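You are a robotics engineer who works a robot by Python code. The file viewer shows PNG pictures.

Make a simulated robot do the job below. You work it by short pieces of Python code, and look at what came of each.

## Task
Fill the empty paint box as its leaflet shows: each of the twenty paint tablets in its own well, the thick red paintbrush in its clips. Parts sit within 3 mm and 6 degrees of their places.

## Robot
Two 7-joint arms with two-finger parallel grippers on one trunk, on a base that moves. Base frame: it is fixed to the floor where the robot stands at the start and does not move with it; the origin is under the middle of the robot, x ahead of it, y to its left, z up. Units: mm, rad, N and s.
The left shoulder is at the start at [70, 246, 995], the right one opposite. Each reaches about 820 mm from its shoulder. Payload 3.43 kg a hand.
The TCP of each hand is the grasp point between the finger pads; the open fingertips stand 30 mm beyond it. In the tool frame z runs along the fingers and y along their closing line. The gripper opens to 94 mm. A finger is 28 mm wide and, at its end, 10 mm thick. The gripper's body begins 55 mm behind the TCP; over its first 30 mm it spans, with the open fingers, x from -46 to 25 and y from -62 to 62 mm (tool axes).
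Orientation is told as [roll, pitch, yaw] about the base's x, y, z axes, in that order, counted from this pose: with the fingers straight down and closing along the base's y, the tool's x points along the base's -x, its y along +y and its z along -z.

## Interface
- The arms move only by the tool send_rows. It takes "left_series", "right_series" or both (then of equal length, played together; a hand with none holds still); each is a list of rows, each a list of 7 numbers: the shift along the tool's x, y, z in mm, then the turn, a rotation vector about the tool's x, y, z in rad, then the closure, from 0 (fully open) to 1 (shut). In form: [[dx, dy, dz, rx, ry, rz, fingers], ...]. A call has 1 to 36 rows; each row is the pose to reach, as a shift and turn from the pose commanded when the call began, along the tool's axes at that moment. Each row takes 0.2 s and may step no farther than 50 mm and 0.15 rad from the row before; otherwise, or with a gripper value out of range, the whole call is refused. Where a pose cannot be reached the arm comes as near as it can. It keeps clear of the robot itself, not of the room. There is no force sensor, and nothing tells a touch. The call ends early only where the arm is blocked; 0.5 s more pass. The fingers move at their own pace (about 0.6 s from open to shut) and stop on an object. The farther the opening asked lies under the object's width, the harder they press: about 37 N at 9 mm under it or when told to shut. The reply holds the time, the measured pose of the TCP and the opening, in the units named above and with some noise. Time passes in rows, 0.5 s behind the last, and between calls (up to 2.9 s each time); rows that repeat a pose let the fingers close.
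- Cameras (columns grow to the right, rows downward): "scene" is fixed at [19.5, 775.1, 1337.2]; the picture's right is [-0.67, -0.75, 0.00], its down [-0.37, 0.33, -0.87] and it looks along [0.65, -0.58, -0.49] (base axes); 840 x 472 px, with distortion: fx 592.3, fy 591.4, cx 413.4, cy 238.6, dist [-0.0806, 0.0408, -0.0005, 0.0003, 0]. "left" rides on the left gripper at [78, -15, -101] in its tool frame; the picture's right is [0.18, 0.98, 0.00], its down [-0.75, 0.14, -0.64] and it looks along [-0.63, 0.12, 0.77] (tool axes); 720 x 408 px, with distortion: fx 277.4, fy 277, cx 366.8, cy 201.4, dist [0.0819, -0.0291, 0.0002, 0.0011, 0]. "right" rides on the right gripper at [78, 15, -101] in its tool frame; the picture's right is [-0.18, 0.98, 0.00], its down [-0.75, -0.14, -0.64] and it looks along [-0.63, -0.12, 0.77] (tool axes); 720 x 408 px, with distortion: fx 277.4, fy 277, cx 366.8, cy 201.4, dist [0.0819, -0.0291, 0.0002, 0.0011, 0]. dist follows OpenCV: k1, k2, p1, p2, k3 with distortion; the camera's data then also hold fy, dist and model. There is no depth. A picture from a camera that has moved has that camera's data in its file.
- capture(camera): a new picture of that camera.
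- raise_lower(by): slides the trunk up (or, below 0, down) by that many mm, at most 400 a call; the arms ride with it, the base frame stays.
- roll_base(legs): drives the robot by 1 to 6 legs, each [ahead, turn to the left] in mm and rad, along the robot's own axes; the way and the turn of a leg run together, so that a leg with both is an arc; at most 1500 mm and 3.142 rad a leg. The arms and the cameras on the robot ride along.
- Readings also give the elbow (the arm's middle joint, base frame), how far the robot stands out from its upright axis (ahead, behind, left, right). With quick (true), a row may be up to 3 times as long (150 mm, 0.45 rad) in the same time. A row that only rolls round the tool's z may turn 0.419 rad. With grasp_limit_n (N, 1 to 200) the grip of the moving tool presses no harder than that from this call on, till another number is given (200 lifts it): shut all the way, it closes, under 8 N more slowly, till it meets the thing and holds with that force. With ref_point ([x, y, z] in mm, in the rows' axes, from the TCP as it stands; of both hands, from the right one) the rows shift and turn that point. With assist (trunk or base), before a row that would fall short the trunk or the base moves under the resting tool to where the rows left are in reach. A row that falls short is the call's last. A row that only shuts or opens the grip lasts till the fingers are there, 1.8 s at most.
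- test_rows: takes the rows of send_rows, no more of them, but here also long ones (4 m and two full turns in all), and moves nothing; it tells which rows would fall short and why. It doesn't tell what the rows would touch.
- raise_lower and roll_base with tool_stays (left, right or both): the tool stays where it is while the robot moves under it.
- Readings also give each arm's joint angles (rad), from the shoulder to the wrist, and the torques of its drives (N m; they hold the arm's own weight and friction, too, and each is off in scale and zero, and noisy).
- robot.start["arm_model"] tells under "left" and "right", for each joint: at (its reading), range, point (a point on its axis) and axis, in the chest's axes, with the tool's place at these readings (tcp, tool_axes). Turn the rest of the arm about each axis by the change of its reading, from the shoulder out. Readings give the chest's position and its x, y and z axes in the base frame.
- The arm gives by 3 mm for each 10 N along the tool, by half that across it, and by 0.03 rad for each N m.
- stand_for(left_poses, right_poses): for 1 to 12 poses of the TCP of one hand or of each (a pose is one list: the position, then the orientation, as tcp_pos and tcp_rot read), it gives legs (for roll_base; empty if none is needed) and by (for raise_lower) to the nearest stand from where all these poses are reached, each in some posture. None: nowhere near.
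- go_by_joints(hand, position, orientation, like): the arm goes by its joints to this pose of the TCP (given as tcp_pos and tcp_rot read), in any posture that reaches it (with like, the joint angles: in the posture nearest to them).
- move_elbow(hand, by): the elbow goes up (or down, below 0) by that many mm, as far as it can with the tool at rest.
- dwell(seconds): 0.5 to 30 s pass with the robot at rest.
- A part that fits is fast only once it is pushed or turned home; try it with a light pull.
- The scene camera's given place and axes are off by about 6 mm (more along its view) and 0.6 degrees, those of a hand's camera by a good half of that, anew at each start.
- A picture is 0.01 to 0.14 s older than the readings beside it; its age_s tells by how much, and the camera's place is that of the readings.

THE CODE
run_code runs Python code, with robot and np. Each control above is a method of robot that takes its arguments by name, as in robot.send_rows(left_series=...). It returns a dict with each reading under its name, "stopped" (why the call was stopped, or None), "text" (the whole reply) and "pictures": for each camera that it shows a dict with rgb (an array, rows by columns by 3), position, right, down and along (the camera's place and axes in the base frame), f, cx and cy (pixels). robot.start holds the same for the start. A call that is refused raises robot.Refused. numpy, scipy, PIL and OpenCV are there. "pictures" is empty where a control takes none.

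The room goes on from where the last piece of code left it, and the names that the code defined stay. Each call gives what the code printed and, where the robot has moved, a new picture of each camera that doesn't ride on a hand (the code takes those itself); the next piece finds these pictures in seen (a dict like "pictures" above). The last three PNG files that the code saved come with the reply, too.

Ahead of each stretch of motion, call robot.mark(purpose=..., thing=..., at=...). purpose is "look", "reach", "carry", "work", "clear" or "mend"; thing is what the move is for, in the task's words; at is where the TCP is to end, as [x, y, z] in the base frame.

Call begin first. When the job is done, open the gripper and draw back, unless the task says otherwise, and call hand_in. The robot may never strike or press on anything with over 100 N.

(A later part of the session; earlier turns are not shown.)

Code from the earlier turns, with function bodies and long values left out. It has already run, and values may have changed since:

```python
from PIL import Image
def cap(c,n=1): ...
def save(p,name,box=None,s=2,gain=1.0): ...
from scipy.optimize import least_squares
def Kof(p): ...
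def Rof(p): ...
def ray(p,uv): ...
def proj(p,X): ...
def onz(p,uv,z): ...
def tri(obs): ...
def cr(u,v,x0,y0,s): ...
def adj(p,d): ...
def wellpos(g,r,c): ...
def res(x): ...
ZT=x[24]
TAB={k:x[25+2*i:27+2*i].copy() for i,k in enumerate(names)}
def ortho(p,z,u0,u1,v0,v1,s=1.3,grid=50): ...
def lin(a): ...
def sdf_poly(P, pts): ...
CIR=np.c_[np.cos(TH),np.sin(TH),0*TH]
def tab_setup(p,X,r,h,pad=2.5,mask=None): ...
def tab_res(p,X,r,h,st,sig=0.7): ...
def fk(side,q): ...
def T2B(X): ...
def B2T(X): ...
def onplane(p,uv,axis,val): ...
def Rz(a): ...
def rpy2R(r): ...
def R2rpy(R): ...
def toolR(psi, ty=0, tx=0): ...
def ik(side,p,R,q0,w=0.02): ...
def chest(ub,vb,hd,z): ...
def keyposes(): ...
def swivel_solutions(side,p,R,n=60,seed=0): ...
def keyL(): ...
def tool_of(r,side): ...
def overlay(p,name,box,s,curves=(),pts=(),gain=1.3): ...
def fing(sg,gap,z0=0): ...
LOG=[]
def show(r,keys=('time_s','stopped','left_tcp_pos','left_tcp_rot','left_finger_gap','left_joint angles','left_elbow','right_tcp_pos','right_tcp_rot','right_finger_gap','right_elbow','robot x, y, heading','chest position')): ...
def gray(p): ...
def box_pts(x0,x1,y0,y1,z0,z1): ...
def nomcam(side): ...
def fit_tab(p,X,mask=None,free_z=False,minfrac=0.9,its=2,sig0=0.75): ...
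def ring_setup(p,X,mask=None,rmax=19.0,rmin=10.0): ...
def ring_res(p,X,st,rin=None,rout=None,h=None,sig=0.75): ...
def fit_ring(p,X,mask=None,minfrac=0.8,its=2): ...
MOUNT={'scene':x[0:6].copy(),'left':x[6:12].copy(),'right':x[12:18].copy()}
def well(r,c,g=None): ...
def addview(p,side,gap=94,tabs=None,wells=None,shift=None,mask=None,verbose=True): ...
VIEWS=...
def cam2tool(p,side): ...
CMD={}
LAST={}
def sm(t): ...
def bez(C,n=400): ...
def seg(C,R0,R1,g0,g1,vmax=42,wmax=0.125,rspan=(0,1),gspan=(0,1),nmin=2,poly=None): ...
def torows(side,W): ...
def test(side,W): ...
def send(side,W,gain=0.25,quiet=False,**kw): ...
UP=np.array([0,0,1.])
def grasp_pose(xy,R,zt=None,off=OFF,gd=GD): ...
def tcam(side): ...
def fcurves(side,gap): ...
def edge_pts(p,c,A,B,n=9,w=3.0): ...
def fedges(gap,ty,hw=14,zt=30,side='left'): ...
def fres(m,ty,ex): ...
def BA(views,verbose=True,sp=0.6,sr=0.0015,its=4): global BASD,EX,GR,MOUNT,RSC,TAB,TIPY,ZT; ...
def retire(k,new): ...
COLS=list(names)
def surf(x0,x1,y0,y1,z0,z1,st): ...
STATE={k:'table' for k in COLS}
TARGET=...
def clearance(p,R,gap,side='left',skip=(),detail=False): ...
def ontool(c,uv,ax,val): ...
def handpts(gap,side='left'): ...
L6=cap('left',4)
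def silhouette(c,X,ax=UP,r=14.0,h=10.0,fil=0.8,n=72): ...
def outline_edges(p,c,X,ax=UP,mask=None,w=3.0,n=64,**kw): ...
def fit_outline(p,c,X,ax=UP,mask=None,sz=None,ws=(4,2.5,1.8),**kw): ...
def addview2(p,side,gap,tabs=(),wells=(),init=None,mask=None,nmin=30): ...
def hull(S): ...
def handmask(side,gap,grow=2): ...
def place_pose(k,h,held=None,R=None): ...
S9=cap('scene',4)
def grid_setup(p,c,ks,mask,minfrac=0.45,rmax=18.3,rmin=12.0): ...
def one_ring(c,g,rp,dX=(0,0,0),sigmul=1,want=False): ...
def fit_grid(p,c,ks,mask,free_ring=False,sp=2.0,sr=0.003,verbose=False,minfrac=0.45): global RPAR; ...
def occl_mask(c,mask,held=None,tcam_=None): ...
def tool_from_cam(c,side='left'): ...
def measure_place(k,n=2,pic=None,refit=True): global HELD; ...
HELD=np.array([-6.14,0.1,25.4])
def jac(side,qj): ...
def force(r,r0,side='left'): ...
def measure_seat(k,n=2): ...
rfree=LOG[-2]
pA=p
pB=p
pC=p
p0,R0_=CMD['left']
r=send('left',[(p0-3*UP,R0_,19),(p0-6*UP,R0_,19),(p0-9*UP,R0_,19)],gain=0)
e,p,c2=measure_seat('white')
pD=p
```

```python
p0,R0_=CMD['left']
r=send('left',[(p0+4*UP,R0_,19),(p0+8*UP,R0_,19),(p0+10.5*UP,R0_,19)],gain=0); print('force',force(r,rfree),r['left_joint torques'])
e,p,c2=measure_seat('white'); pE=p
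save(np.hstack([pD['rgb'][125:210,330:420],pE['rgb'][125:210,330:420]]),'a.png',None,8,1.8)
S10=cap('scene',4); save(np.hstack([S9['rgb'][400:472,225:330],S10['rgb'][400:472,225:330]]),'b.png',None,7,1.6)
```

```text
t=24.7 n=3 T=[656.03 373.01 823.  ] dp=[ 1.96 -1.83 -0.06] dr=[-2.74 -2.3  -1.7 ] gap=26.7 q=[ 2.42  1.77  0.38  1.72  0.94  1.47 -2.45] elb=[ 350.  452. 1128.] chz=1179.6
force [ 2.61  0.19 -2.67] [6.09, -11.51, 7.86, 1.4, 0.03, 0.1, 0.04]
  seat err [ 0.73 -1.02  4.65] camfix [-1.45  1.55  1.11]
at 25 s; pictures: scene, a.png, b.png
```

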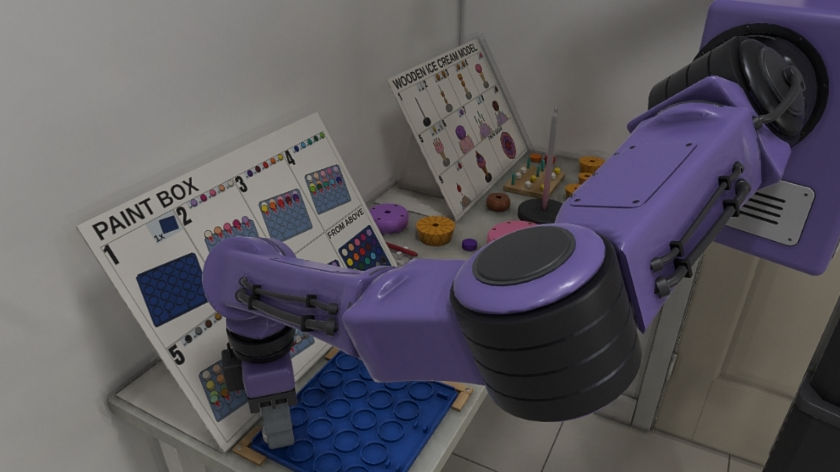

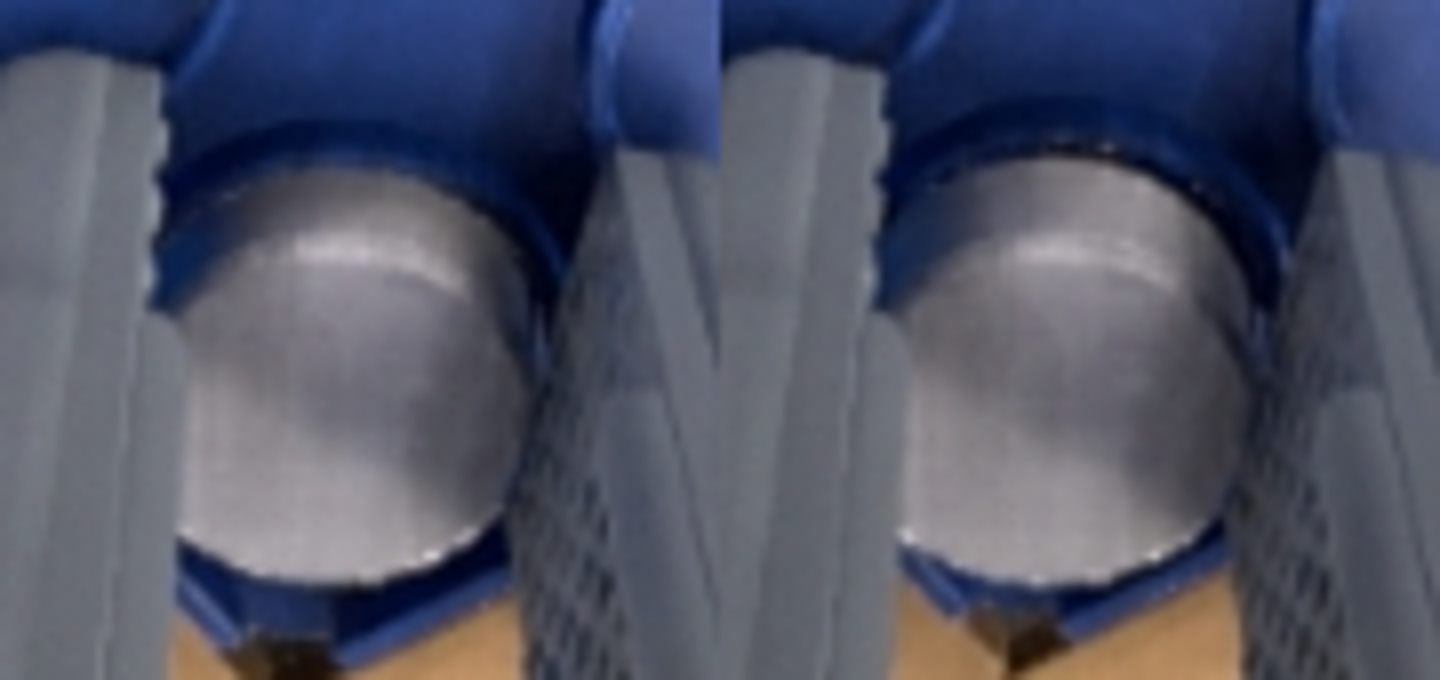

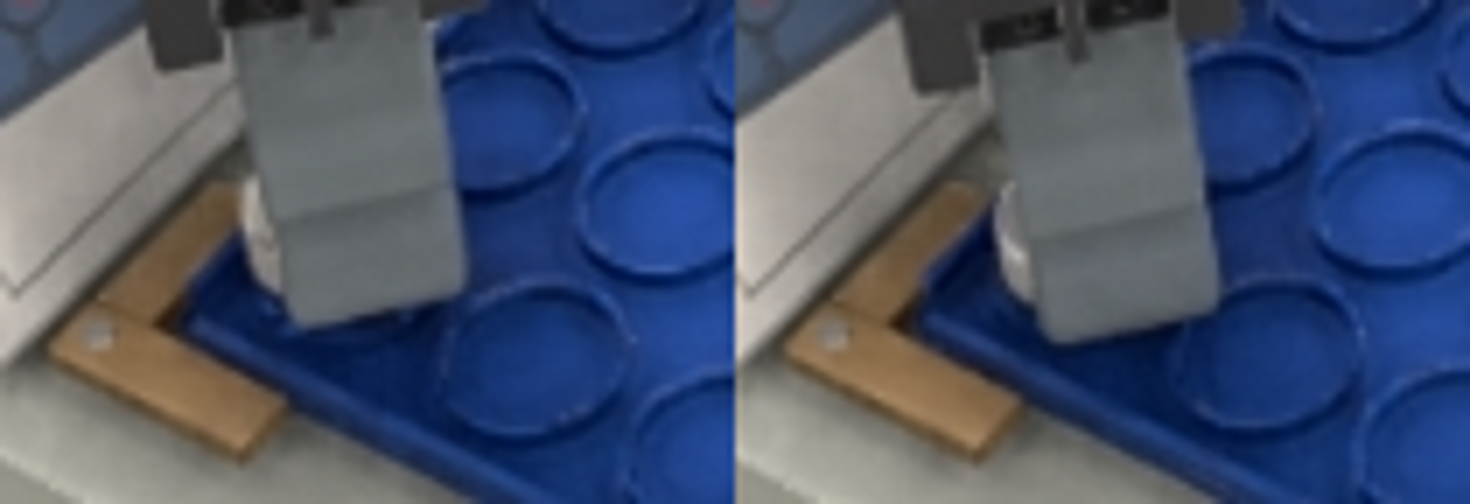

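```python
p0,R0_=CMD['left']; lat=np.array([-0.7,0.6,0])
r=send('left',[(p0+lat-1*UP,R0_,19),(p0+lat-3*UP,R0_,19),(p0+lat-4.8*UP,R0_,19)],gain=0); print('force',force(r,rfree))
e,p,c2=measure_seat('white')
assert e[2]<1.3
p0,R0_=CMD['left']
r=send('left',[(p0,R0_,33)],gain=0)
pF=cap('left',4); STATE['white']='box'
def seated(k,p,ks=None,pic=None,side='left',gap=None,grid=None):
    q=adj(p,MOUNT[side]); gap=LAST[side][side+'_finger_gap'] if gap is None else gap; hm=handmask(side,gap,grow=2)
    c2=grid or fit_grid(p,q,[TARGET[j] for j in COLS if STATE[j]!='box'],occl_mask(q,hm),minfrac=0.4)[0]
    return c2
cF=seated('white',pF)
overlay(pF,'a.png',(320,110,430,215),11,[proj(cF,well(0,0)+CIR*13.5+10*UP),proj(cF,well(0,0)+CIR*15+4.2*UP),proj(cF,well(0,0)+CIR*16.1+4.2*UP)],gain=1.9)
save(pF,'b.png',(320,110,430,215),11,1.9)
```

```text
t=25.7 n=3 T=[654.02 376.29 819.6 ] dp=[-0.34 -0.03  1.34] dr=[-2.32 -1.4   0.3 ] gap=26.6 q=[ 2.42  1.77  0.36  1.71  0.94  1.46 -2.45] elb=[ 348.  454. 1124.] chz=1179.6
force [ 2.16  0.02 -0.98]
  seat err [-0.28  0.09  0.35] camfix [-1.37  0.46  1.62]
t=26.2 n=1 T=[654.02 376.29 819.6 ] dp=[-0.34 -0.03  1.34] dr=[-2.32 -1.39 -1.7 ] gap=32.9 q=[ 2.42  1.77  0.36  1.71  0.94  1.46 -2.44] elb=[ 348.  454. 1124.] chz=1179.6
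at 26 s; pictures: scene, a.png, b.png
```

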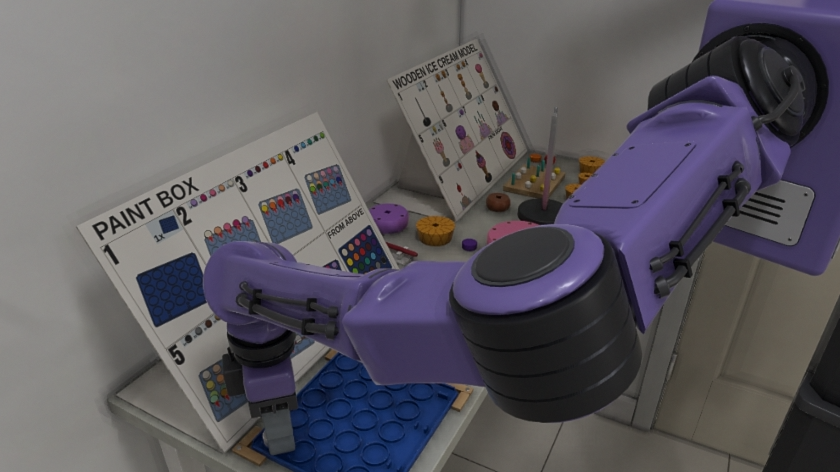

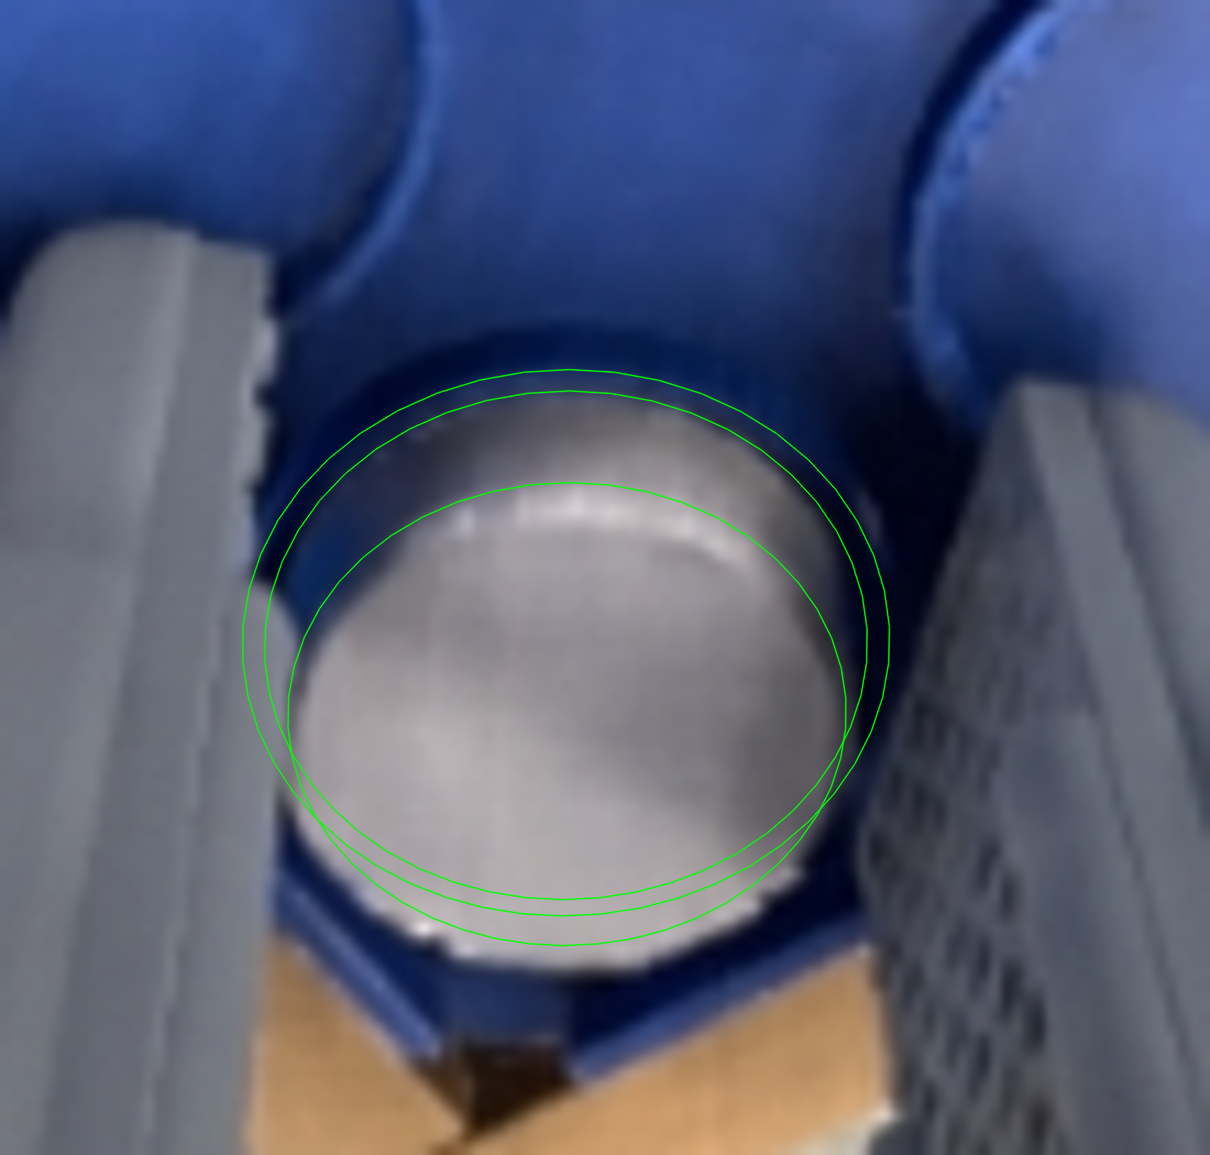

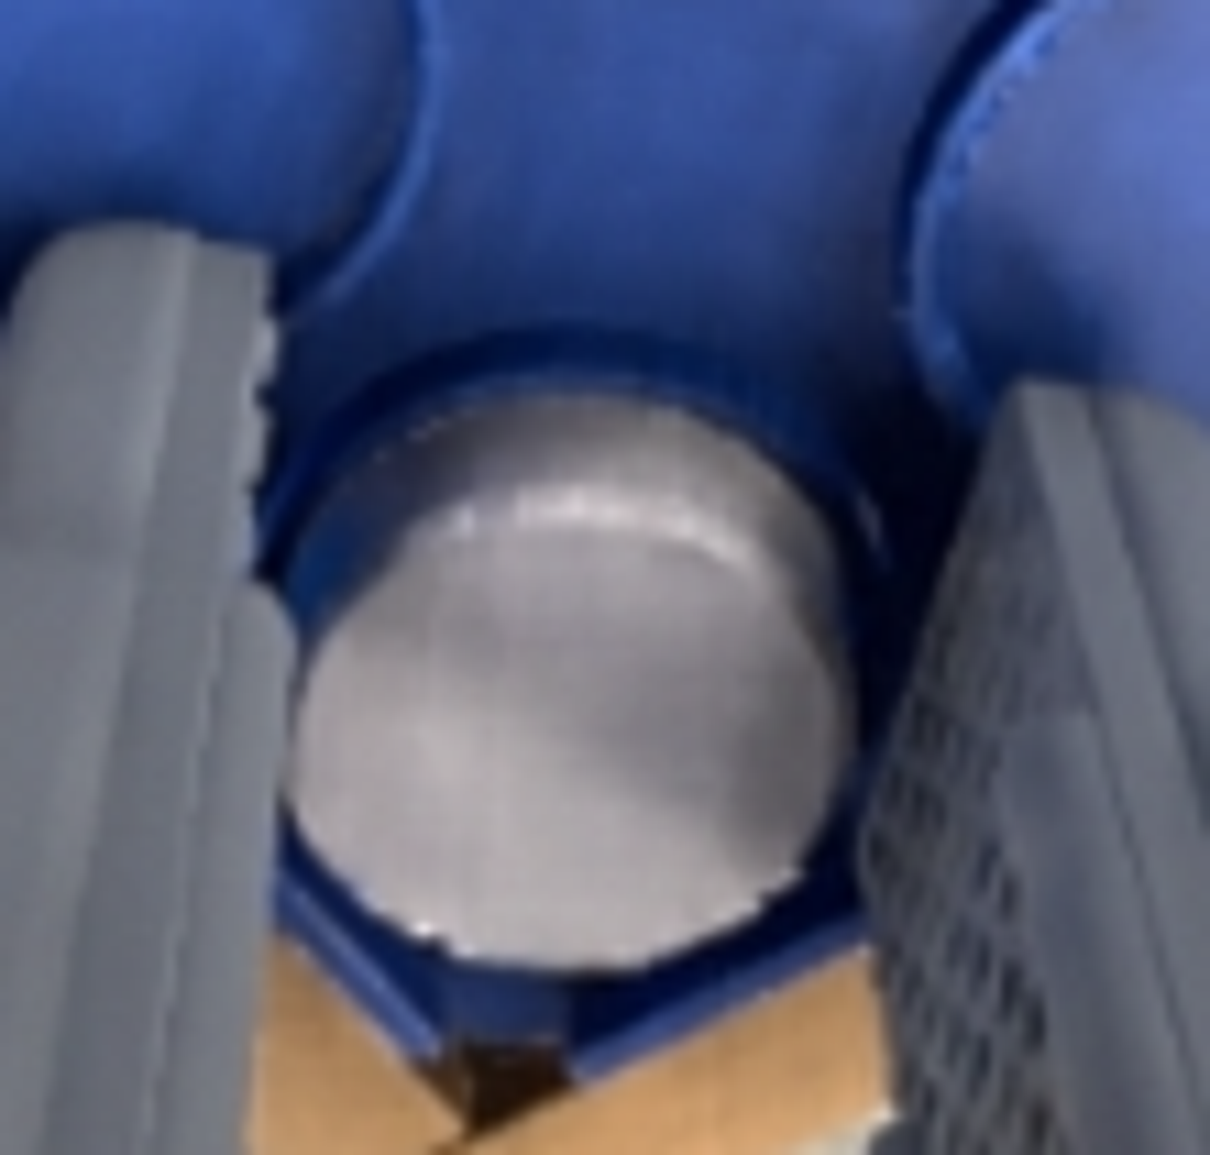

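```python
p0,R0_=CMD['left']; sh=R0_@np.array([-6.,0,0])
W=[(p0+5*UP,R0_,33),(p0+9*UP,R0_,33),(p0+9.5*UP+0.5*sh,R0_,16),(p0+9*UP+sh,R0_,8),(p0+6.5*UP+sh,R0_,8),(p0+3.5*UP+sh,R0_,8)]
robot.mark(purpose='work',thing='white paint tablet',at=list(map(float,p0+4*UP+sh)))
r=send('left',W,gain=0); print('force',force(r,rfree))
def tipz(n=2):
    p=cap('left',n); q=adj(p,MOUNT['left']); hm=handmask('left',LAST['left']['left_finger_gap'],grow=2)
    c2=fit_grid(p,q,[TARGET[j] for j in COLS if STATE[j]!='box'],occl_mask(q,hm),minfrac=0.4)[0]
    tp,tR=tool_from_cam(c2); return tp+tR@[0,0,30],p,c2
t,pG,cG=tipz(); print('tip rel well',t-well(0,0))
for i in range(3):
    p0,R0_=CMD['left']
    r=send('left',[(p0-3*UP,R0_,8)],gain=0,quiet=True) if i==0 else send('left',[(p0-3*UP,R0_,8)],gain=0,quiet=True)
    CMD['left']=[p0-3*UP,R0_]
    t2,pG,cG=tipz(); print('force',force(r,rfree),'give',r['left_tcp_pos'][2]-CMD['left'][0][2],'tip rel well',t2-well(0,0))
    if t2[2]<t[2]-0.9: break
save(pG,'a.png',(320,110,430,215),8,1.9)
```

```text
t=27.9 n=6 T=[658.39 379.6  825.2 ] dp=[ 0.11 -0.86  3.44] dr=[ 4.44 -3.48 -1.71] gap=9.9 q=[ 2.42  1.76  0.38  1.7   0.95  1.47 -2.46] elb=[ 350.  452. 1128.] chz=1180.4
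force [0.06 1.97 7.97]
tip rel well [-1.39  0.46 12.78]
!! time_s: 28.7
left_tcp_pos: [491.2, 580.0, 825.1]
left_tcp_rot: [-0.001, -0.003, 1.129]
left_finger_gap: 9.9
left_joint angles: [2.424, 1.749, 0.363, 1.689, 0.962, 1.461, -2.461]
left_joint torques: [2.91, -7.68, 3.27, 2.28, 0.86, -0.36, -0.05]
left_elbow: [179.8, 543.8, 1129.2]
right_tcp_pos: [554.3, -148.6, 1233.7]
right_tcp_rot: [0.002, -0.003, 0.087]
right_finger_gap: 94.0
right_joint angles: [2.96, 0.691, 0.73, 1.96, -0.031, -1.873, 1.395]
right_joint torques: [11.4, -2.23, 5.48, -7.09, -0.04, 0.06, -0.04]
right_elbow: [328.8, -394.4, 1406.8]
left joints allow a turn about the tool's z of: [0.524, -6.109]
trunk travel left (down, up): [-760.0, 80.0]
robot x, y, heading: [158.5, 10.6, 0.085]
stands out: [432.0, 272.0, 608.0, 495.0]
chest position: [158.7, 6.7, 1180.4]
chest axes: [[0.9964, 0.0846, 0.0017], [-0.0846, 0.9964, 0.0011], [-0.0016, -0.0012, 1.0]]
force [-3.1   4.26 15.41] give 6.342192672214992 tip rel well [-1.38  0.48 12.74]
!! time_s: 29.3
left_tcp_pos: [491.2, 580.0, 825.1]
left_tcp_rot: [-0.001, -0.003, 1.129]
left_finger_gap: 9.9
left_joint angles: [2.461, 1.749, 0.33, 1.681, 0.96, 1.464, -2.466]
left_joint torques: [2.38, -7.43, 2.07, 1.77, 0.88, -0.78, 0.0]
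left_elbow: [180.4, 545.1, 1127.3]
right_tcp_pos: [552.6, -151.1, 1233.3]
right_tcp_rot: [0.003, -0.003, 0.087]
right_finger_gap: 94.0
right_joint angles: [2.96, 0.691, 0.73, 1.96, -0.031, -1.873, 1.395]
right_joint torques: [11.91, -2.51, 5.27, -6.93, -0.11, 0.1, -0.07]
right_elbow: [328.8, -394.4, 1406.8]
left joints allow a turn about the tool's z of: [0.524, -6.109]
trunk travel left (down, up): [-760.0, 80.0]
robot x, y, heading: [158.5, 10.6, 0.085]
stands out: [432.0, 272.0, 608.0, 497.0]
chest position: [157.2, 4.7, 1179.6]
chest axes: [[0.9964, 0.0846, 0.003], [-0.0846, 0.9964, 0.0021], [-0.0028, -0.0024, 1.0]]
force [-5.04  3.33 19.61] give 9.342192672214992 tip rel well [-1.37  0.45 12.73]
!! time_s: 29.8
left_tcp_pos: [491.2, 579.9, 825.0]
left_tcp_rot: [-0.001, -0.005, 1.129]
left_finger_gap: 9.9
left_joint angles: [2.463, 1.745, 0.323, 1.679, 0.963, 1.459, -2.463]
left_joint torques: [0.58, -5.74, 0.05, 2.59, 1.37, -0.84, 0.04]
left_elbow: [180.4, 545.1, 1127.3]
right_tcp_pos: [550.3, -150.5, 1234.4]
right_tcp_rot: [0.004, -0.007, 0.086]
right_finger_gap: 94.0
right_joint angles: [2.96, 0.691, 0.73, 1.96, -0.031, -1.873, 1.395]
right_joint torques: [11.38, -2.14, 5.46, -6.75, -0.06, 0.15, -0.04]
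right_elbow: [328.8, -394.4, 1406.8]
left joints allow a turn about the tool's z of: [0.524, -6.109]
trunk travel left (down, up): [-760.0, 80.0]
robot x, y, heading: [158.5, 10.6, 0.085]
stands out: [432.0, 272.0, 607.0, 497.0]
chest position: [155.9, 3.8, 1179.7]
chest axes: [[0.9964, 0.0846, 0.0036], [-0.0846, 0.9964, 0.0025], [-0.0034, -0.0028, 1.0]]
force [-6.14  5.96 26.42] give 12.24219267221497 tip rel well [-1.37  0.46 12.48]
at 30 s; pictures: scene, a.png
```

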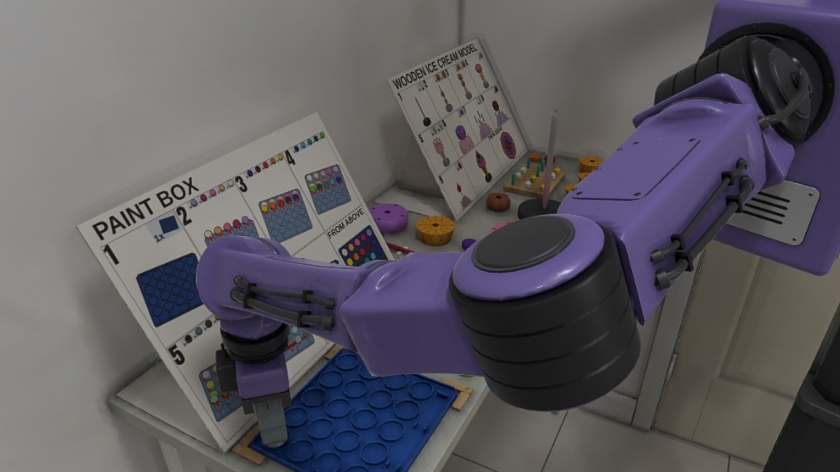

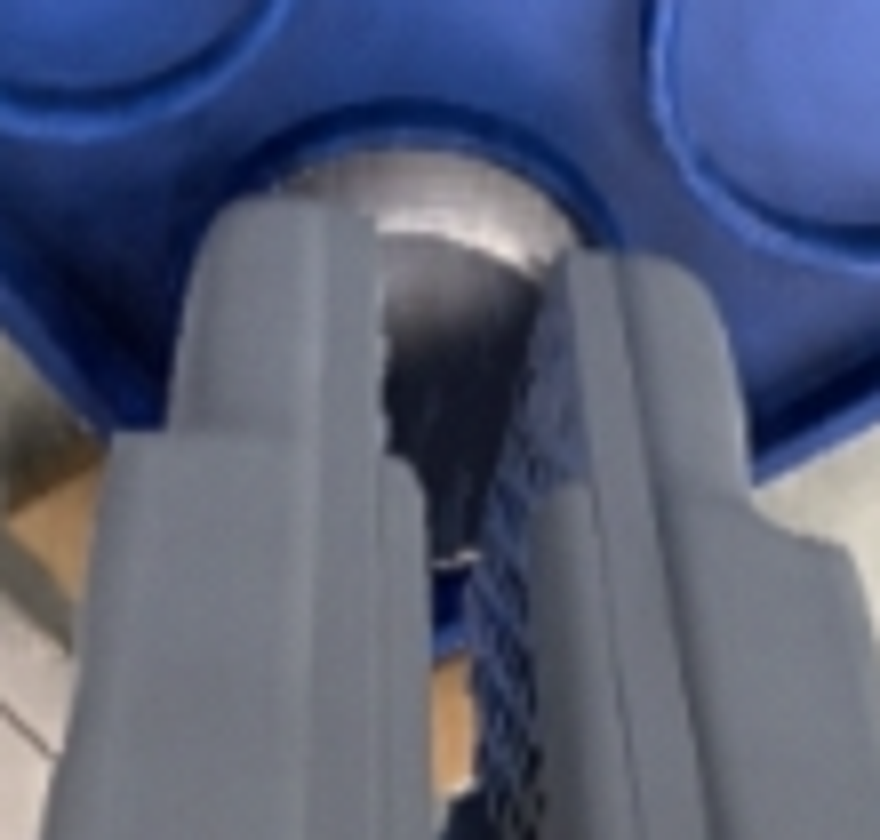

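```python
def sil2(c,X,r,h,ch,n=72):
    t=np.linspace(0,2*np.pi,n,endpoint=False); C=np.c_[np.cos(t),np.sin(t),0*t]
    return proj(c,np.r_[X+C*(r-ch),X+C*r-UP*ch,X+C*r-UP*(h-ch),X+C*(r-ch)-UP*h])
obsE=[]
for i,gap,ks in [(0,0,['lime','dgreen','ochre','red','black','yellow','teal','magenta','lavender','brown','dblue']),(1,94,['red','ochre','dgreen','black','teal','magenta','dblue','brown']),(5,94,['red','ochre','dgreen','black','teal','magenta','dblue','brown','lime']),(2,94,['red','maroon','magenta','teal','dblue']),(7,36,['violet','dblue']),(9,35,['mint','brown','lavender','lblue'])]:
    v=VIEWS[i]; mk=None if i==0 else handmask(v['side'],gap,grow=2)
    for k in ks:
        o=fit_outline(v['p'],v['cam'],np.r_[TAB[k],ZT],mask=mk,ws=(2.5,2))
        if o is None or o[2]<30: continue
        obsE.append((i,k,o[0],o[3]))
        y=least_squares(lambda y:sdf_poly(sil2(v['cam'],o[0]+[y[0],y[1],0],y[2],y[3],0.01),o[3])/0.2,[0,0,14,10],loss='cauchy').x
        d=o[0]-v['cam']['position']; print(i,k,'elev',round(np.degrees(np.arctan2(-d[2],np.hypot(*d[:2])))),'dist',round(np.linalg.norm(d)),y[2:],o[2])
save(L6,'a.png',(20,200,230,360),7,1.3)
```

```text
0 lime elev 42 dist 815 [13.67 11.43] 64
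0 dgreen elev 39 dist 859 [13.95  9.89] 64
0 ochre elev 38 dist 896 [13.87 10.34] 64
0 red elev 36 dist 939 [13.89  9.65] 64
0 black elev 37 dist 904 [13.69 10.34] 64
0 yellow elev 37 dist 914 [13.44 11.92] 64
0 teal elev 35 dist 948 [13.74 10.81] 64
0 magenta elev 34 dist 970 [13.77 10.46] 64
0 lavender elev 40 dist 846 [13.17 12.06] 64
0 brown elev 37 dist 907 [13.91  9.88] 64
0 dblue elev 34 dist 968 [13.82 10.13] 64
1 red elev 57 dist 445 [14.1   8.42] 64
1 ochre elev 58 dist 441 [14.2  8.9] 64
1 dgreen elev 56 dist 447 [14.01  8.93] 64
1 black elev 52 dist 470 [13.82  9.42] 64
1 teal elev 48 dist 499 [14.12  8.22] 64
1 magenta elev 52 dist 472 [14.21  8.27] 64
1 dblue elev 45 dist 528 [13.79  9.39] 64
1 brown elev 44 dist 540 [13.82  9.58] 64
5 red elev 81 dist 564 [14.04  7.01] 64
5 ochre elev 80 dist 565 [13.54 20.63] 64
5 dgreen elev 77 dist 571 [14.18  5.62] 64
5 black elev 76 dist 575 [13.93  7.6 ] 64
5 teal elev 72 dist 585 [14.35  8.35] 64
5 magenta elev 76 dist 573 [13.97  9.79] 64
5 dblue elev 68 dist 599 [13.83 10.49] 64
5 brown elev 66 dist 611 [14.24  8.6 ] 64
5 lime elev 73 dist 583 [13.94 10.73] 56
2 red elev 43 dist 532 [13.73  9.67] 64
2 maroon elev 45 dist 511 [13.78  9.33] 64
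2 magenta elev 41 dist 545 [13.77  9.63] 64
2 teal elev 37 dist 597 [13.79  9.59] 64
2 dblue elev 35 dist 621 [13.65  9.89] 64
7 violet elev 56 dist 311 [13.99  9.58] 64
7 dblue elev 39 dist 414 [13.99  9.09] 44
9 mint elev 20 dist 405 [13.86 11.06] 64
9 brown elev 22 dist 356 [13.73 11.  ] 42
at 30 s; pictures: a.png
```

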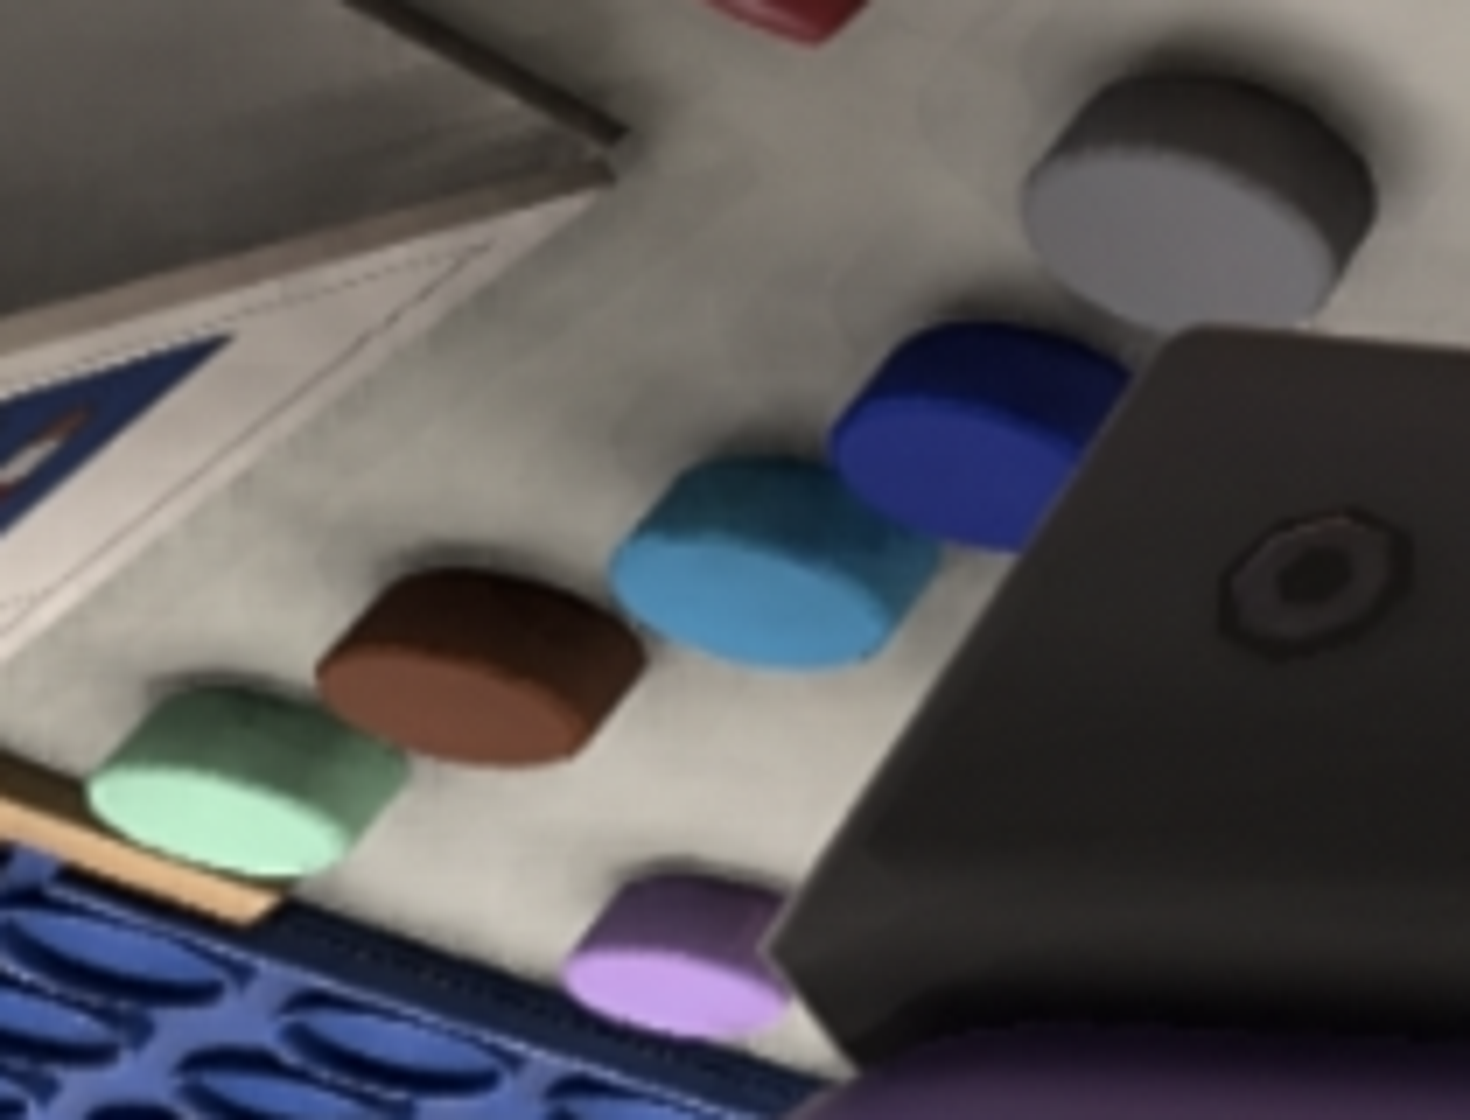

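```python
p0,R0_=CMD['left']; top=p0+12.3*UP   # pose at which the tips just touch the top
W=[(p0+7*UP,R0_,8),(top+1*UP,R0_,8),(top+3*UP-0.5*sh,R0_,26),(top+3*UP-sh+[0.6,-0.3,0],R0_,34),(top-1*UP-sh+[0.6,-0.3,0],R0_,34),(top-5.3*UP-sh+[0.6,-0.3,0],R0_,34)]
r=send('left',W,gain=0); print('force',force(r,rfree))
t,pG,cG=tipz(); print('tip rel well',t-well(0,0), tool_from_cam(cG)[1].T@(well(0,0)-t))
overlay(pG,'a.png',(320,110,430,215),8,[proj(cG,well(0,0)+CIR*12.8+12.5*UP),proj(cG,well(0,0)+CIR*15+4.2*UP)],gain=1.9)
```

```text
t=31.4 n=6 T=[655.32 375.18 819.8 ] dp=[ 0.66 -0.33  0.04] dr=[ 1.62  2.27 -0.7 ] gap=34.0 q=[ 2.43  1.77  0.35  1.71  0.94  1.47 -2.45] elb=[ 349.  450. 1125.] chz=1179.9
force [ 1.36 -0.52 -1.87]
tip rel well [-3.32 -4.64  6.49] [-5.64 -1.03  6.47]
at 31 s; pictures: scene, a.png
```

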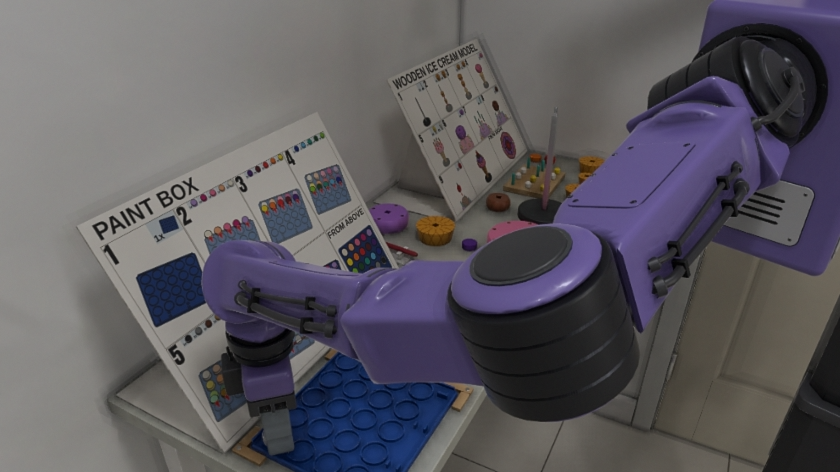

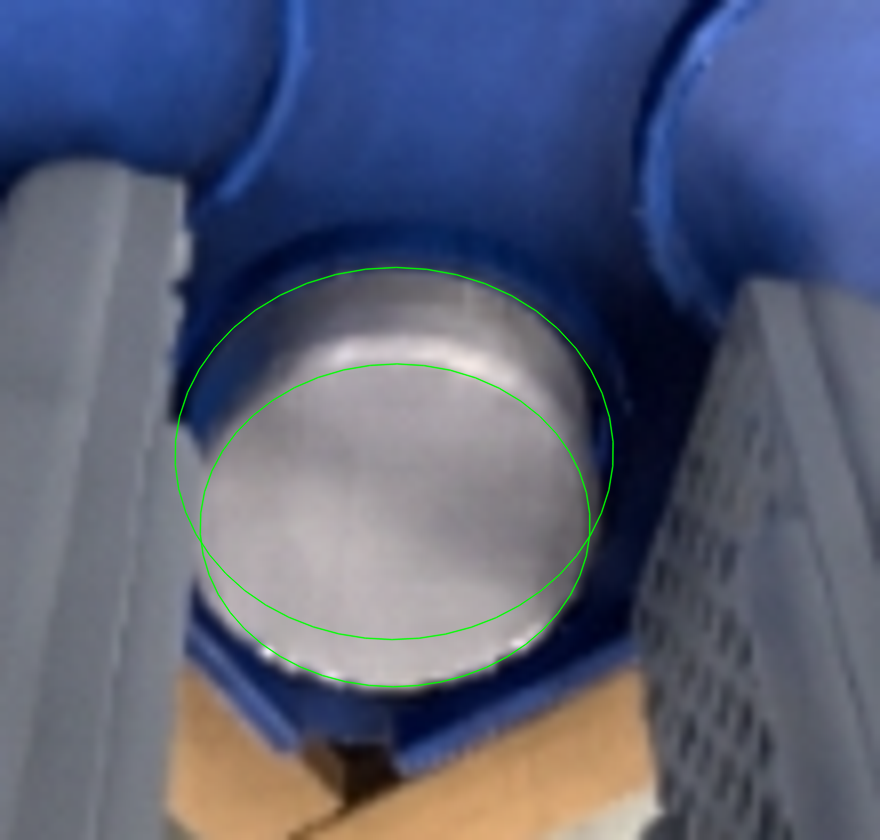

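```python
p0,R0_=CMD['left']; p1=p0+R0_@[0,-0.8,0]
r=send('left',[(p1,R0_,19),(p1,R0_,19),(p1,R0_,19),(p1+1.2*UP,R0_,19),(p1+2.6*UP,R0_,19)],gain=0); print('force',force(r,rfree))
t,pH,cH=tipz(); print('tip rel well',t-well(0,0))
a=overlay(pH,None,(320,110,430,215),7,[proj(cH,well(0,0)+CIR*12.8+12.5*UP),proj(cH,well(0,0)+CIR*15+4.2*UP)],gain=1.9)
b=overlay(pG,None,(320,110,430,215),7,[proj(cG,well(0,0)+CIR*12.8+12.5*UP),proj(cG,well(0,0)+CIR*15+4.2*UP)],gain=1.9)
Image.fromarray(np.hstack([b,a])).save('a.png')
print(cH['position']-adj(pH,MOUNT['left'])['position'],cG['position']-adj(pG,MOUNT['left'])['position'])
```

```text
t=33.1 n=5 T=[655.79 375.01 821.  ] dp=[ 0.44  0.01 -1.36] dr=[ 1.62  2.27 -0.7 ] gap=26.7 q=[ 2.44  1.76  0.35  1.71  0.94  1.47 -2.44] elb=[ 350.  448. 1128.] chz=1179.9
force [ 0.85  0.72 -2.45]
tip rel well [-2.45 -5.93  7.14]
[-1.94  1.73  1.55] [-0.92  1.67  0.72]
at 33 s; pictures: scene, a.png
```

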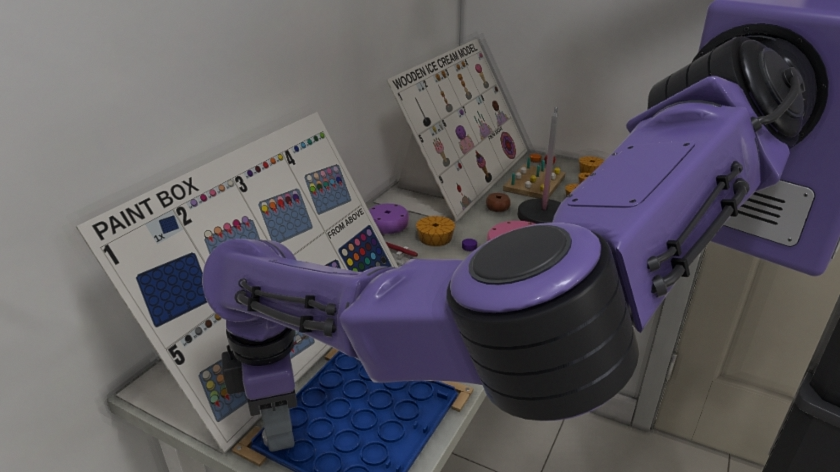

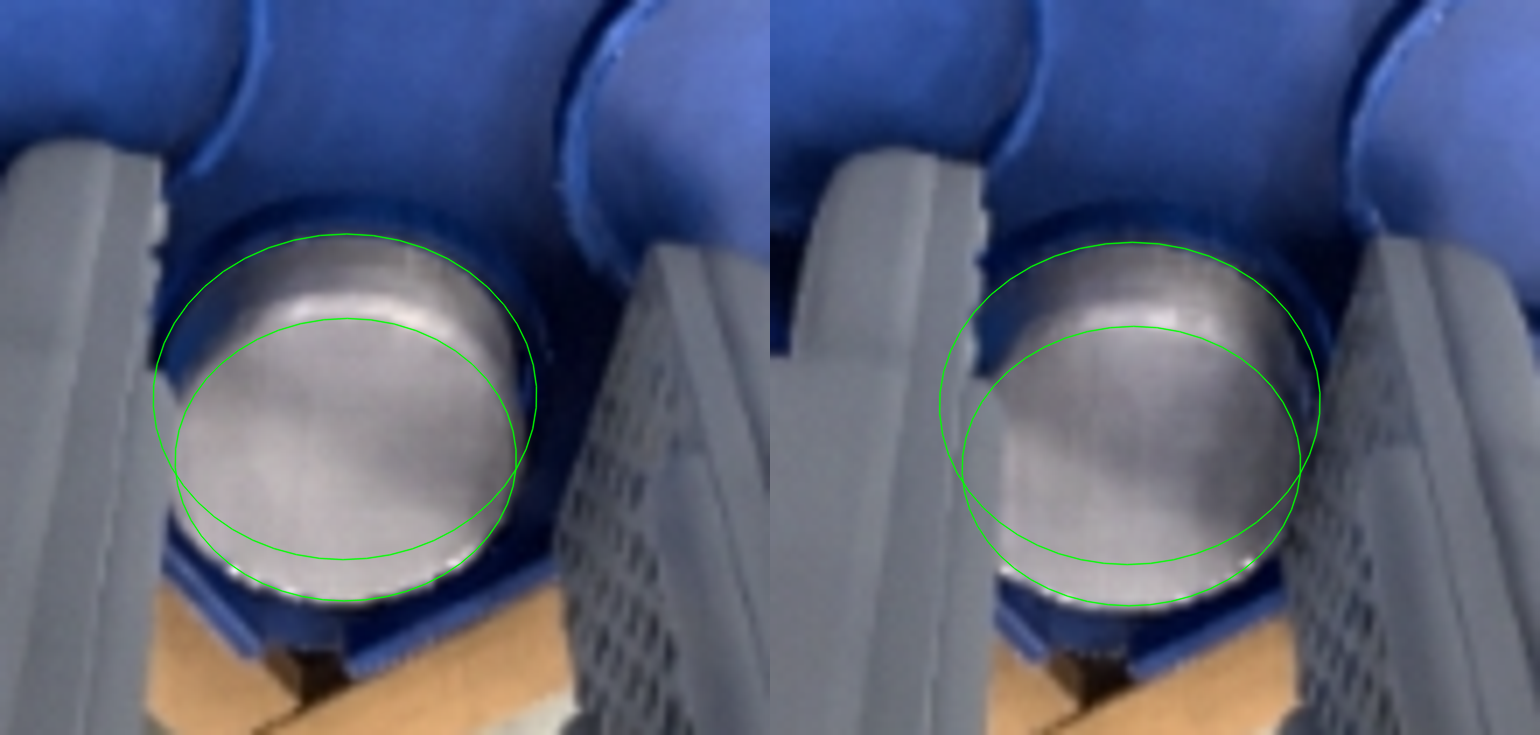

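```python
p0,R0_=CMD['left']; rprev=r
r=send('left',[(p0+2.5*UP,R0_,19)],gain=0); print('force',force(r,rfree),force(r,rprev)); CMD['left']=[p0+2.5*UP,R0_]
t,pI,cI=tipz(); print('tip rel well',t-well(0,0))
b=overlay(pI,None,(320,110,430,215),7,[proj(cI,well(0,0)+CIR*12.8+12.5*UP),proj(cI,well(0,0)+CIR*15+4.2*UP)],gain=1.9)
Image.fromarray(np.hstack([a,b])).save('a.png')
print(cI['position']-adj(pI,MOUNT['left'])['position'])
S11=cap('scene',4); save(np.hstack([S10['rgb'][400:472,225:330],S11['rgb'][400:472,225:330]]),'b.png',None,7,1.6)
```

```text
t=33.6 n=1 T=[655.3  374.55 823.7 ] dp=[ 0.14 -0.59 -1.16] dr=[ 0.77  0.47 -0.7 ] gap=26.7 q=[ 2.42  1.77  0.37  1.71  0.93  1.48 -2.46] elb=[ 350.  450. 1125.] chz=1179.9
force [ 0.65  0.81 -1.88] [0.08 0.04 0.29]
tip rel well [-2.92 -5.14 10.11]
[-2.37  1.54  1.44]
at 34 s; pictures: scene, a.png, b.png
```

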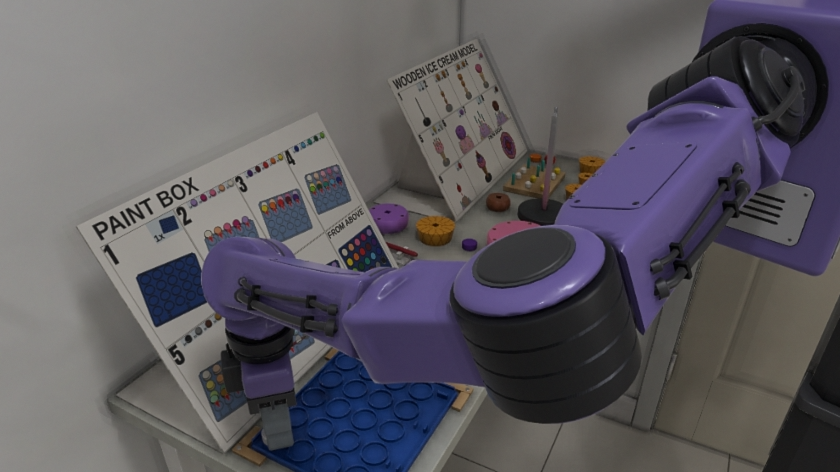

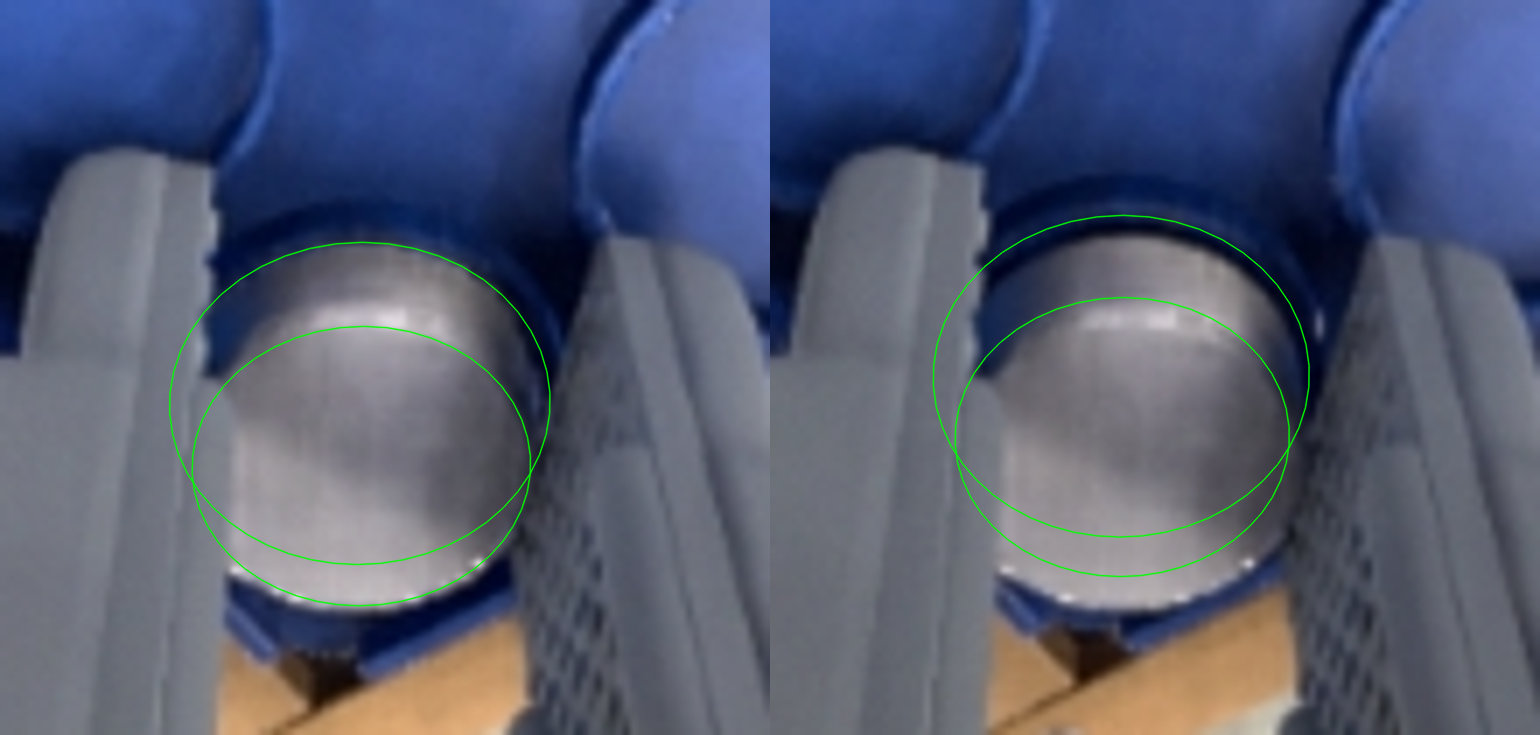

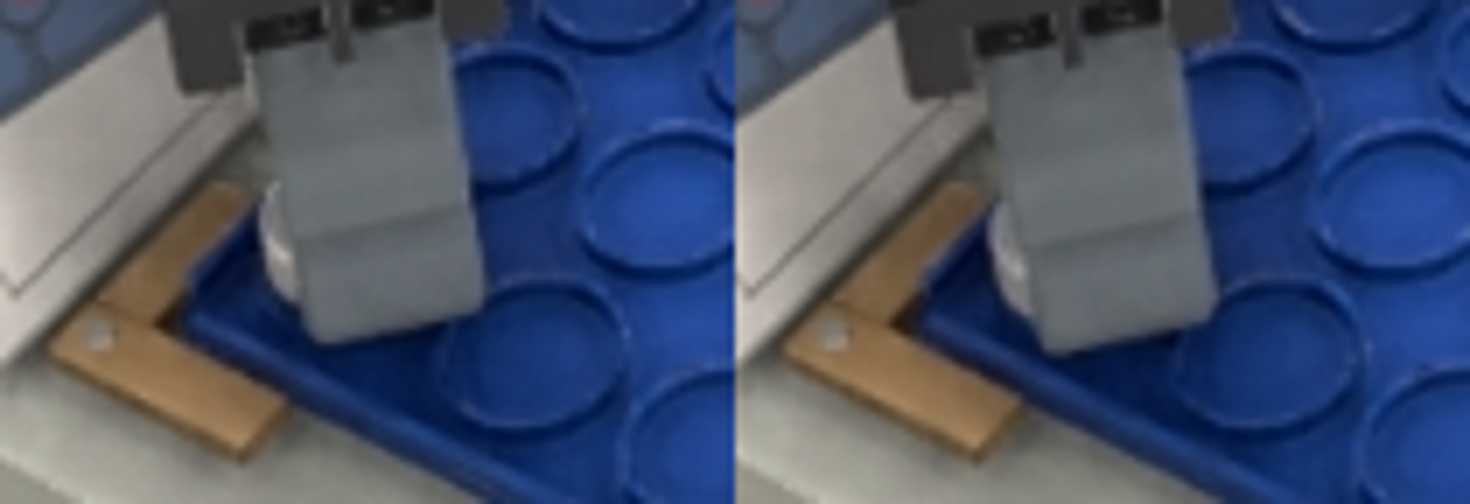

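```python
p0,R0_=CMD['left']
# tablet now 3.3 mm up; seated tip offset was about (-2.8,-5.4)
lat=np.array([0.2,-0.4,0])
W=[(p0+3.5*UP,R0_,19),(p0+lat+2*UP,R0_,19),(p0+lat-2*UP,R0_,19),(p0+lat-5*UP,R0_,19),(p0+lat-7.5*UP,R0_,19),(p0+lat-7.5*UP,R0_,19),(p0+lat-5.3*UP,R0_,19)]
r=send('left',W,gain=0); print('force',force(r,rfree))
t,pI,cI=tipz(); print('tip rel well',t-well(0,0))
overlay(pI,'a.png',(320,110,430,215),7,[proj(cI,well(0,0)+CIR*12.8+12.5*UP),proj(cI,well(0,0)+CIR*15+4.2*UP)],gain=1.9)
def best_psi(k,lo=0,hi=135,gap=35):
    sc_=[]
    for psi in range(lo,hi+1,5):
        R=toolR(psi); c=min(clearance(grasp_pose(TAB[k],R)+h*UP,R,gap,skip=[k]) for h in(0,12))
        sc_.append((min(c,6)-abs(psi-45)/30,psi,round(c,1)))
    return max(sc_)[1:]
old=dict(STATE)
for k in TARGET:
    if k not in('white','orange'): print(k,best_psi(k),end='; ')
    STATE[k]='box'
STATE.update(old)
```

```text
t=35.3 n=7 T=[654.98 375.41 819.4 ] dp=[-0.66  0.51 -0.16] dr=[3.43 1.43 1.3 ] gap=26.7 q=[ 2.44  1.76  0.34  1.71  0.95  1.46 -2.44] elb=[ 350.  449. 1129.] chz=1179.1
force [ 0.93 -0.23  1.29]
tip rel well [-2.44 -5.42  6.54]
peach (40, np.float64(6.8)); pink (60, np.float64(6.0)); magenta (45, np.float64(6.1)); lavender (45, np.float64(21.6)); yellow (5, np.float64(3.8)); red (45, np.float64(16.1)); maroon (80, np.float64(8.5)); violet (35, np.float64(6.0)); lime (45, np.float64(12.7)); dgreen (55, np.float64(7.8)); teal (35, np.float64(7.9)); lblue (70, np.float64(6.7)); dblue (30, np.float64(6.6)); mint (40, np.float64(6.9)); ochre (45, np.float64(19.0)); brown (45, np.float64(9.9)); grey (45, np.float64(17.2)); black (45, np.float64(94.7));
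at 35 s; pictures: scene, a.png
```

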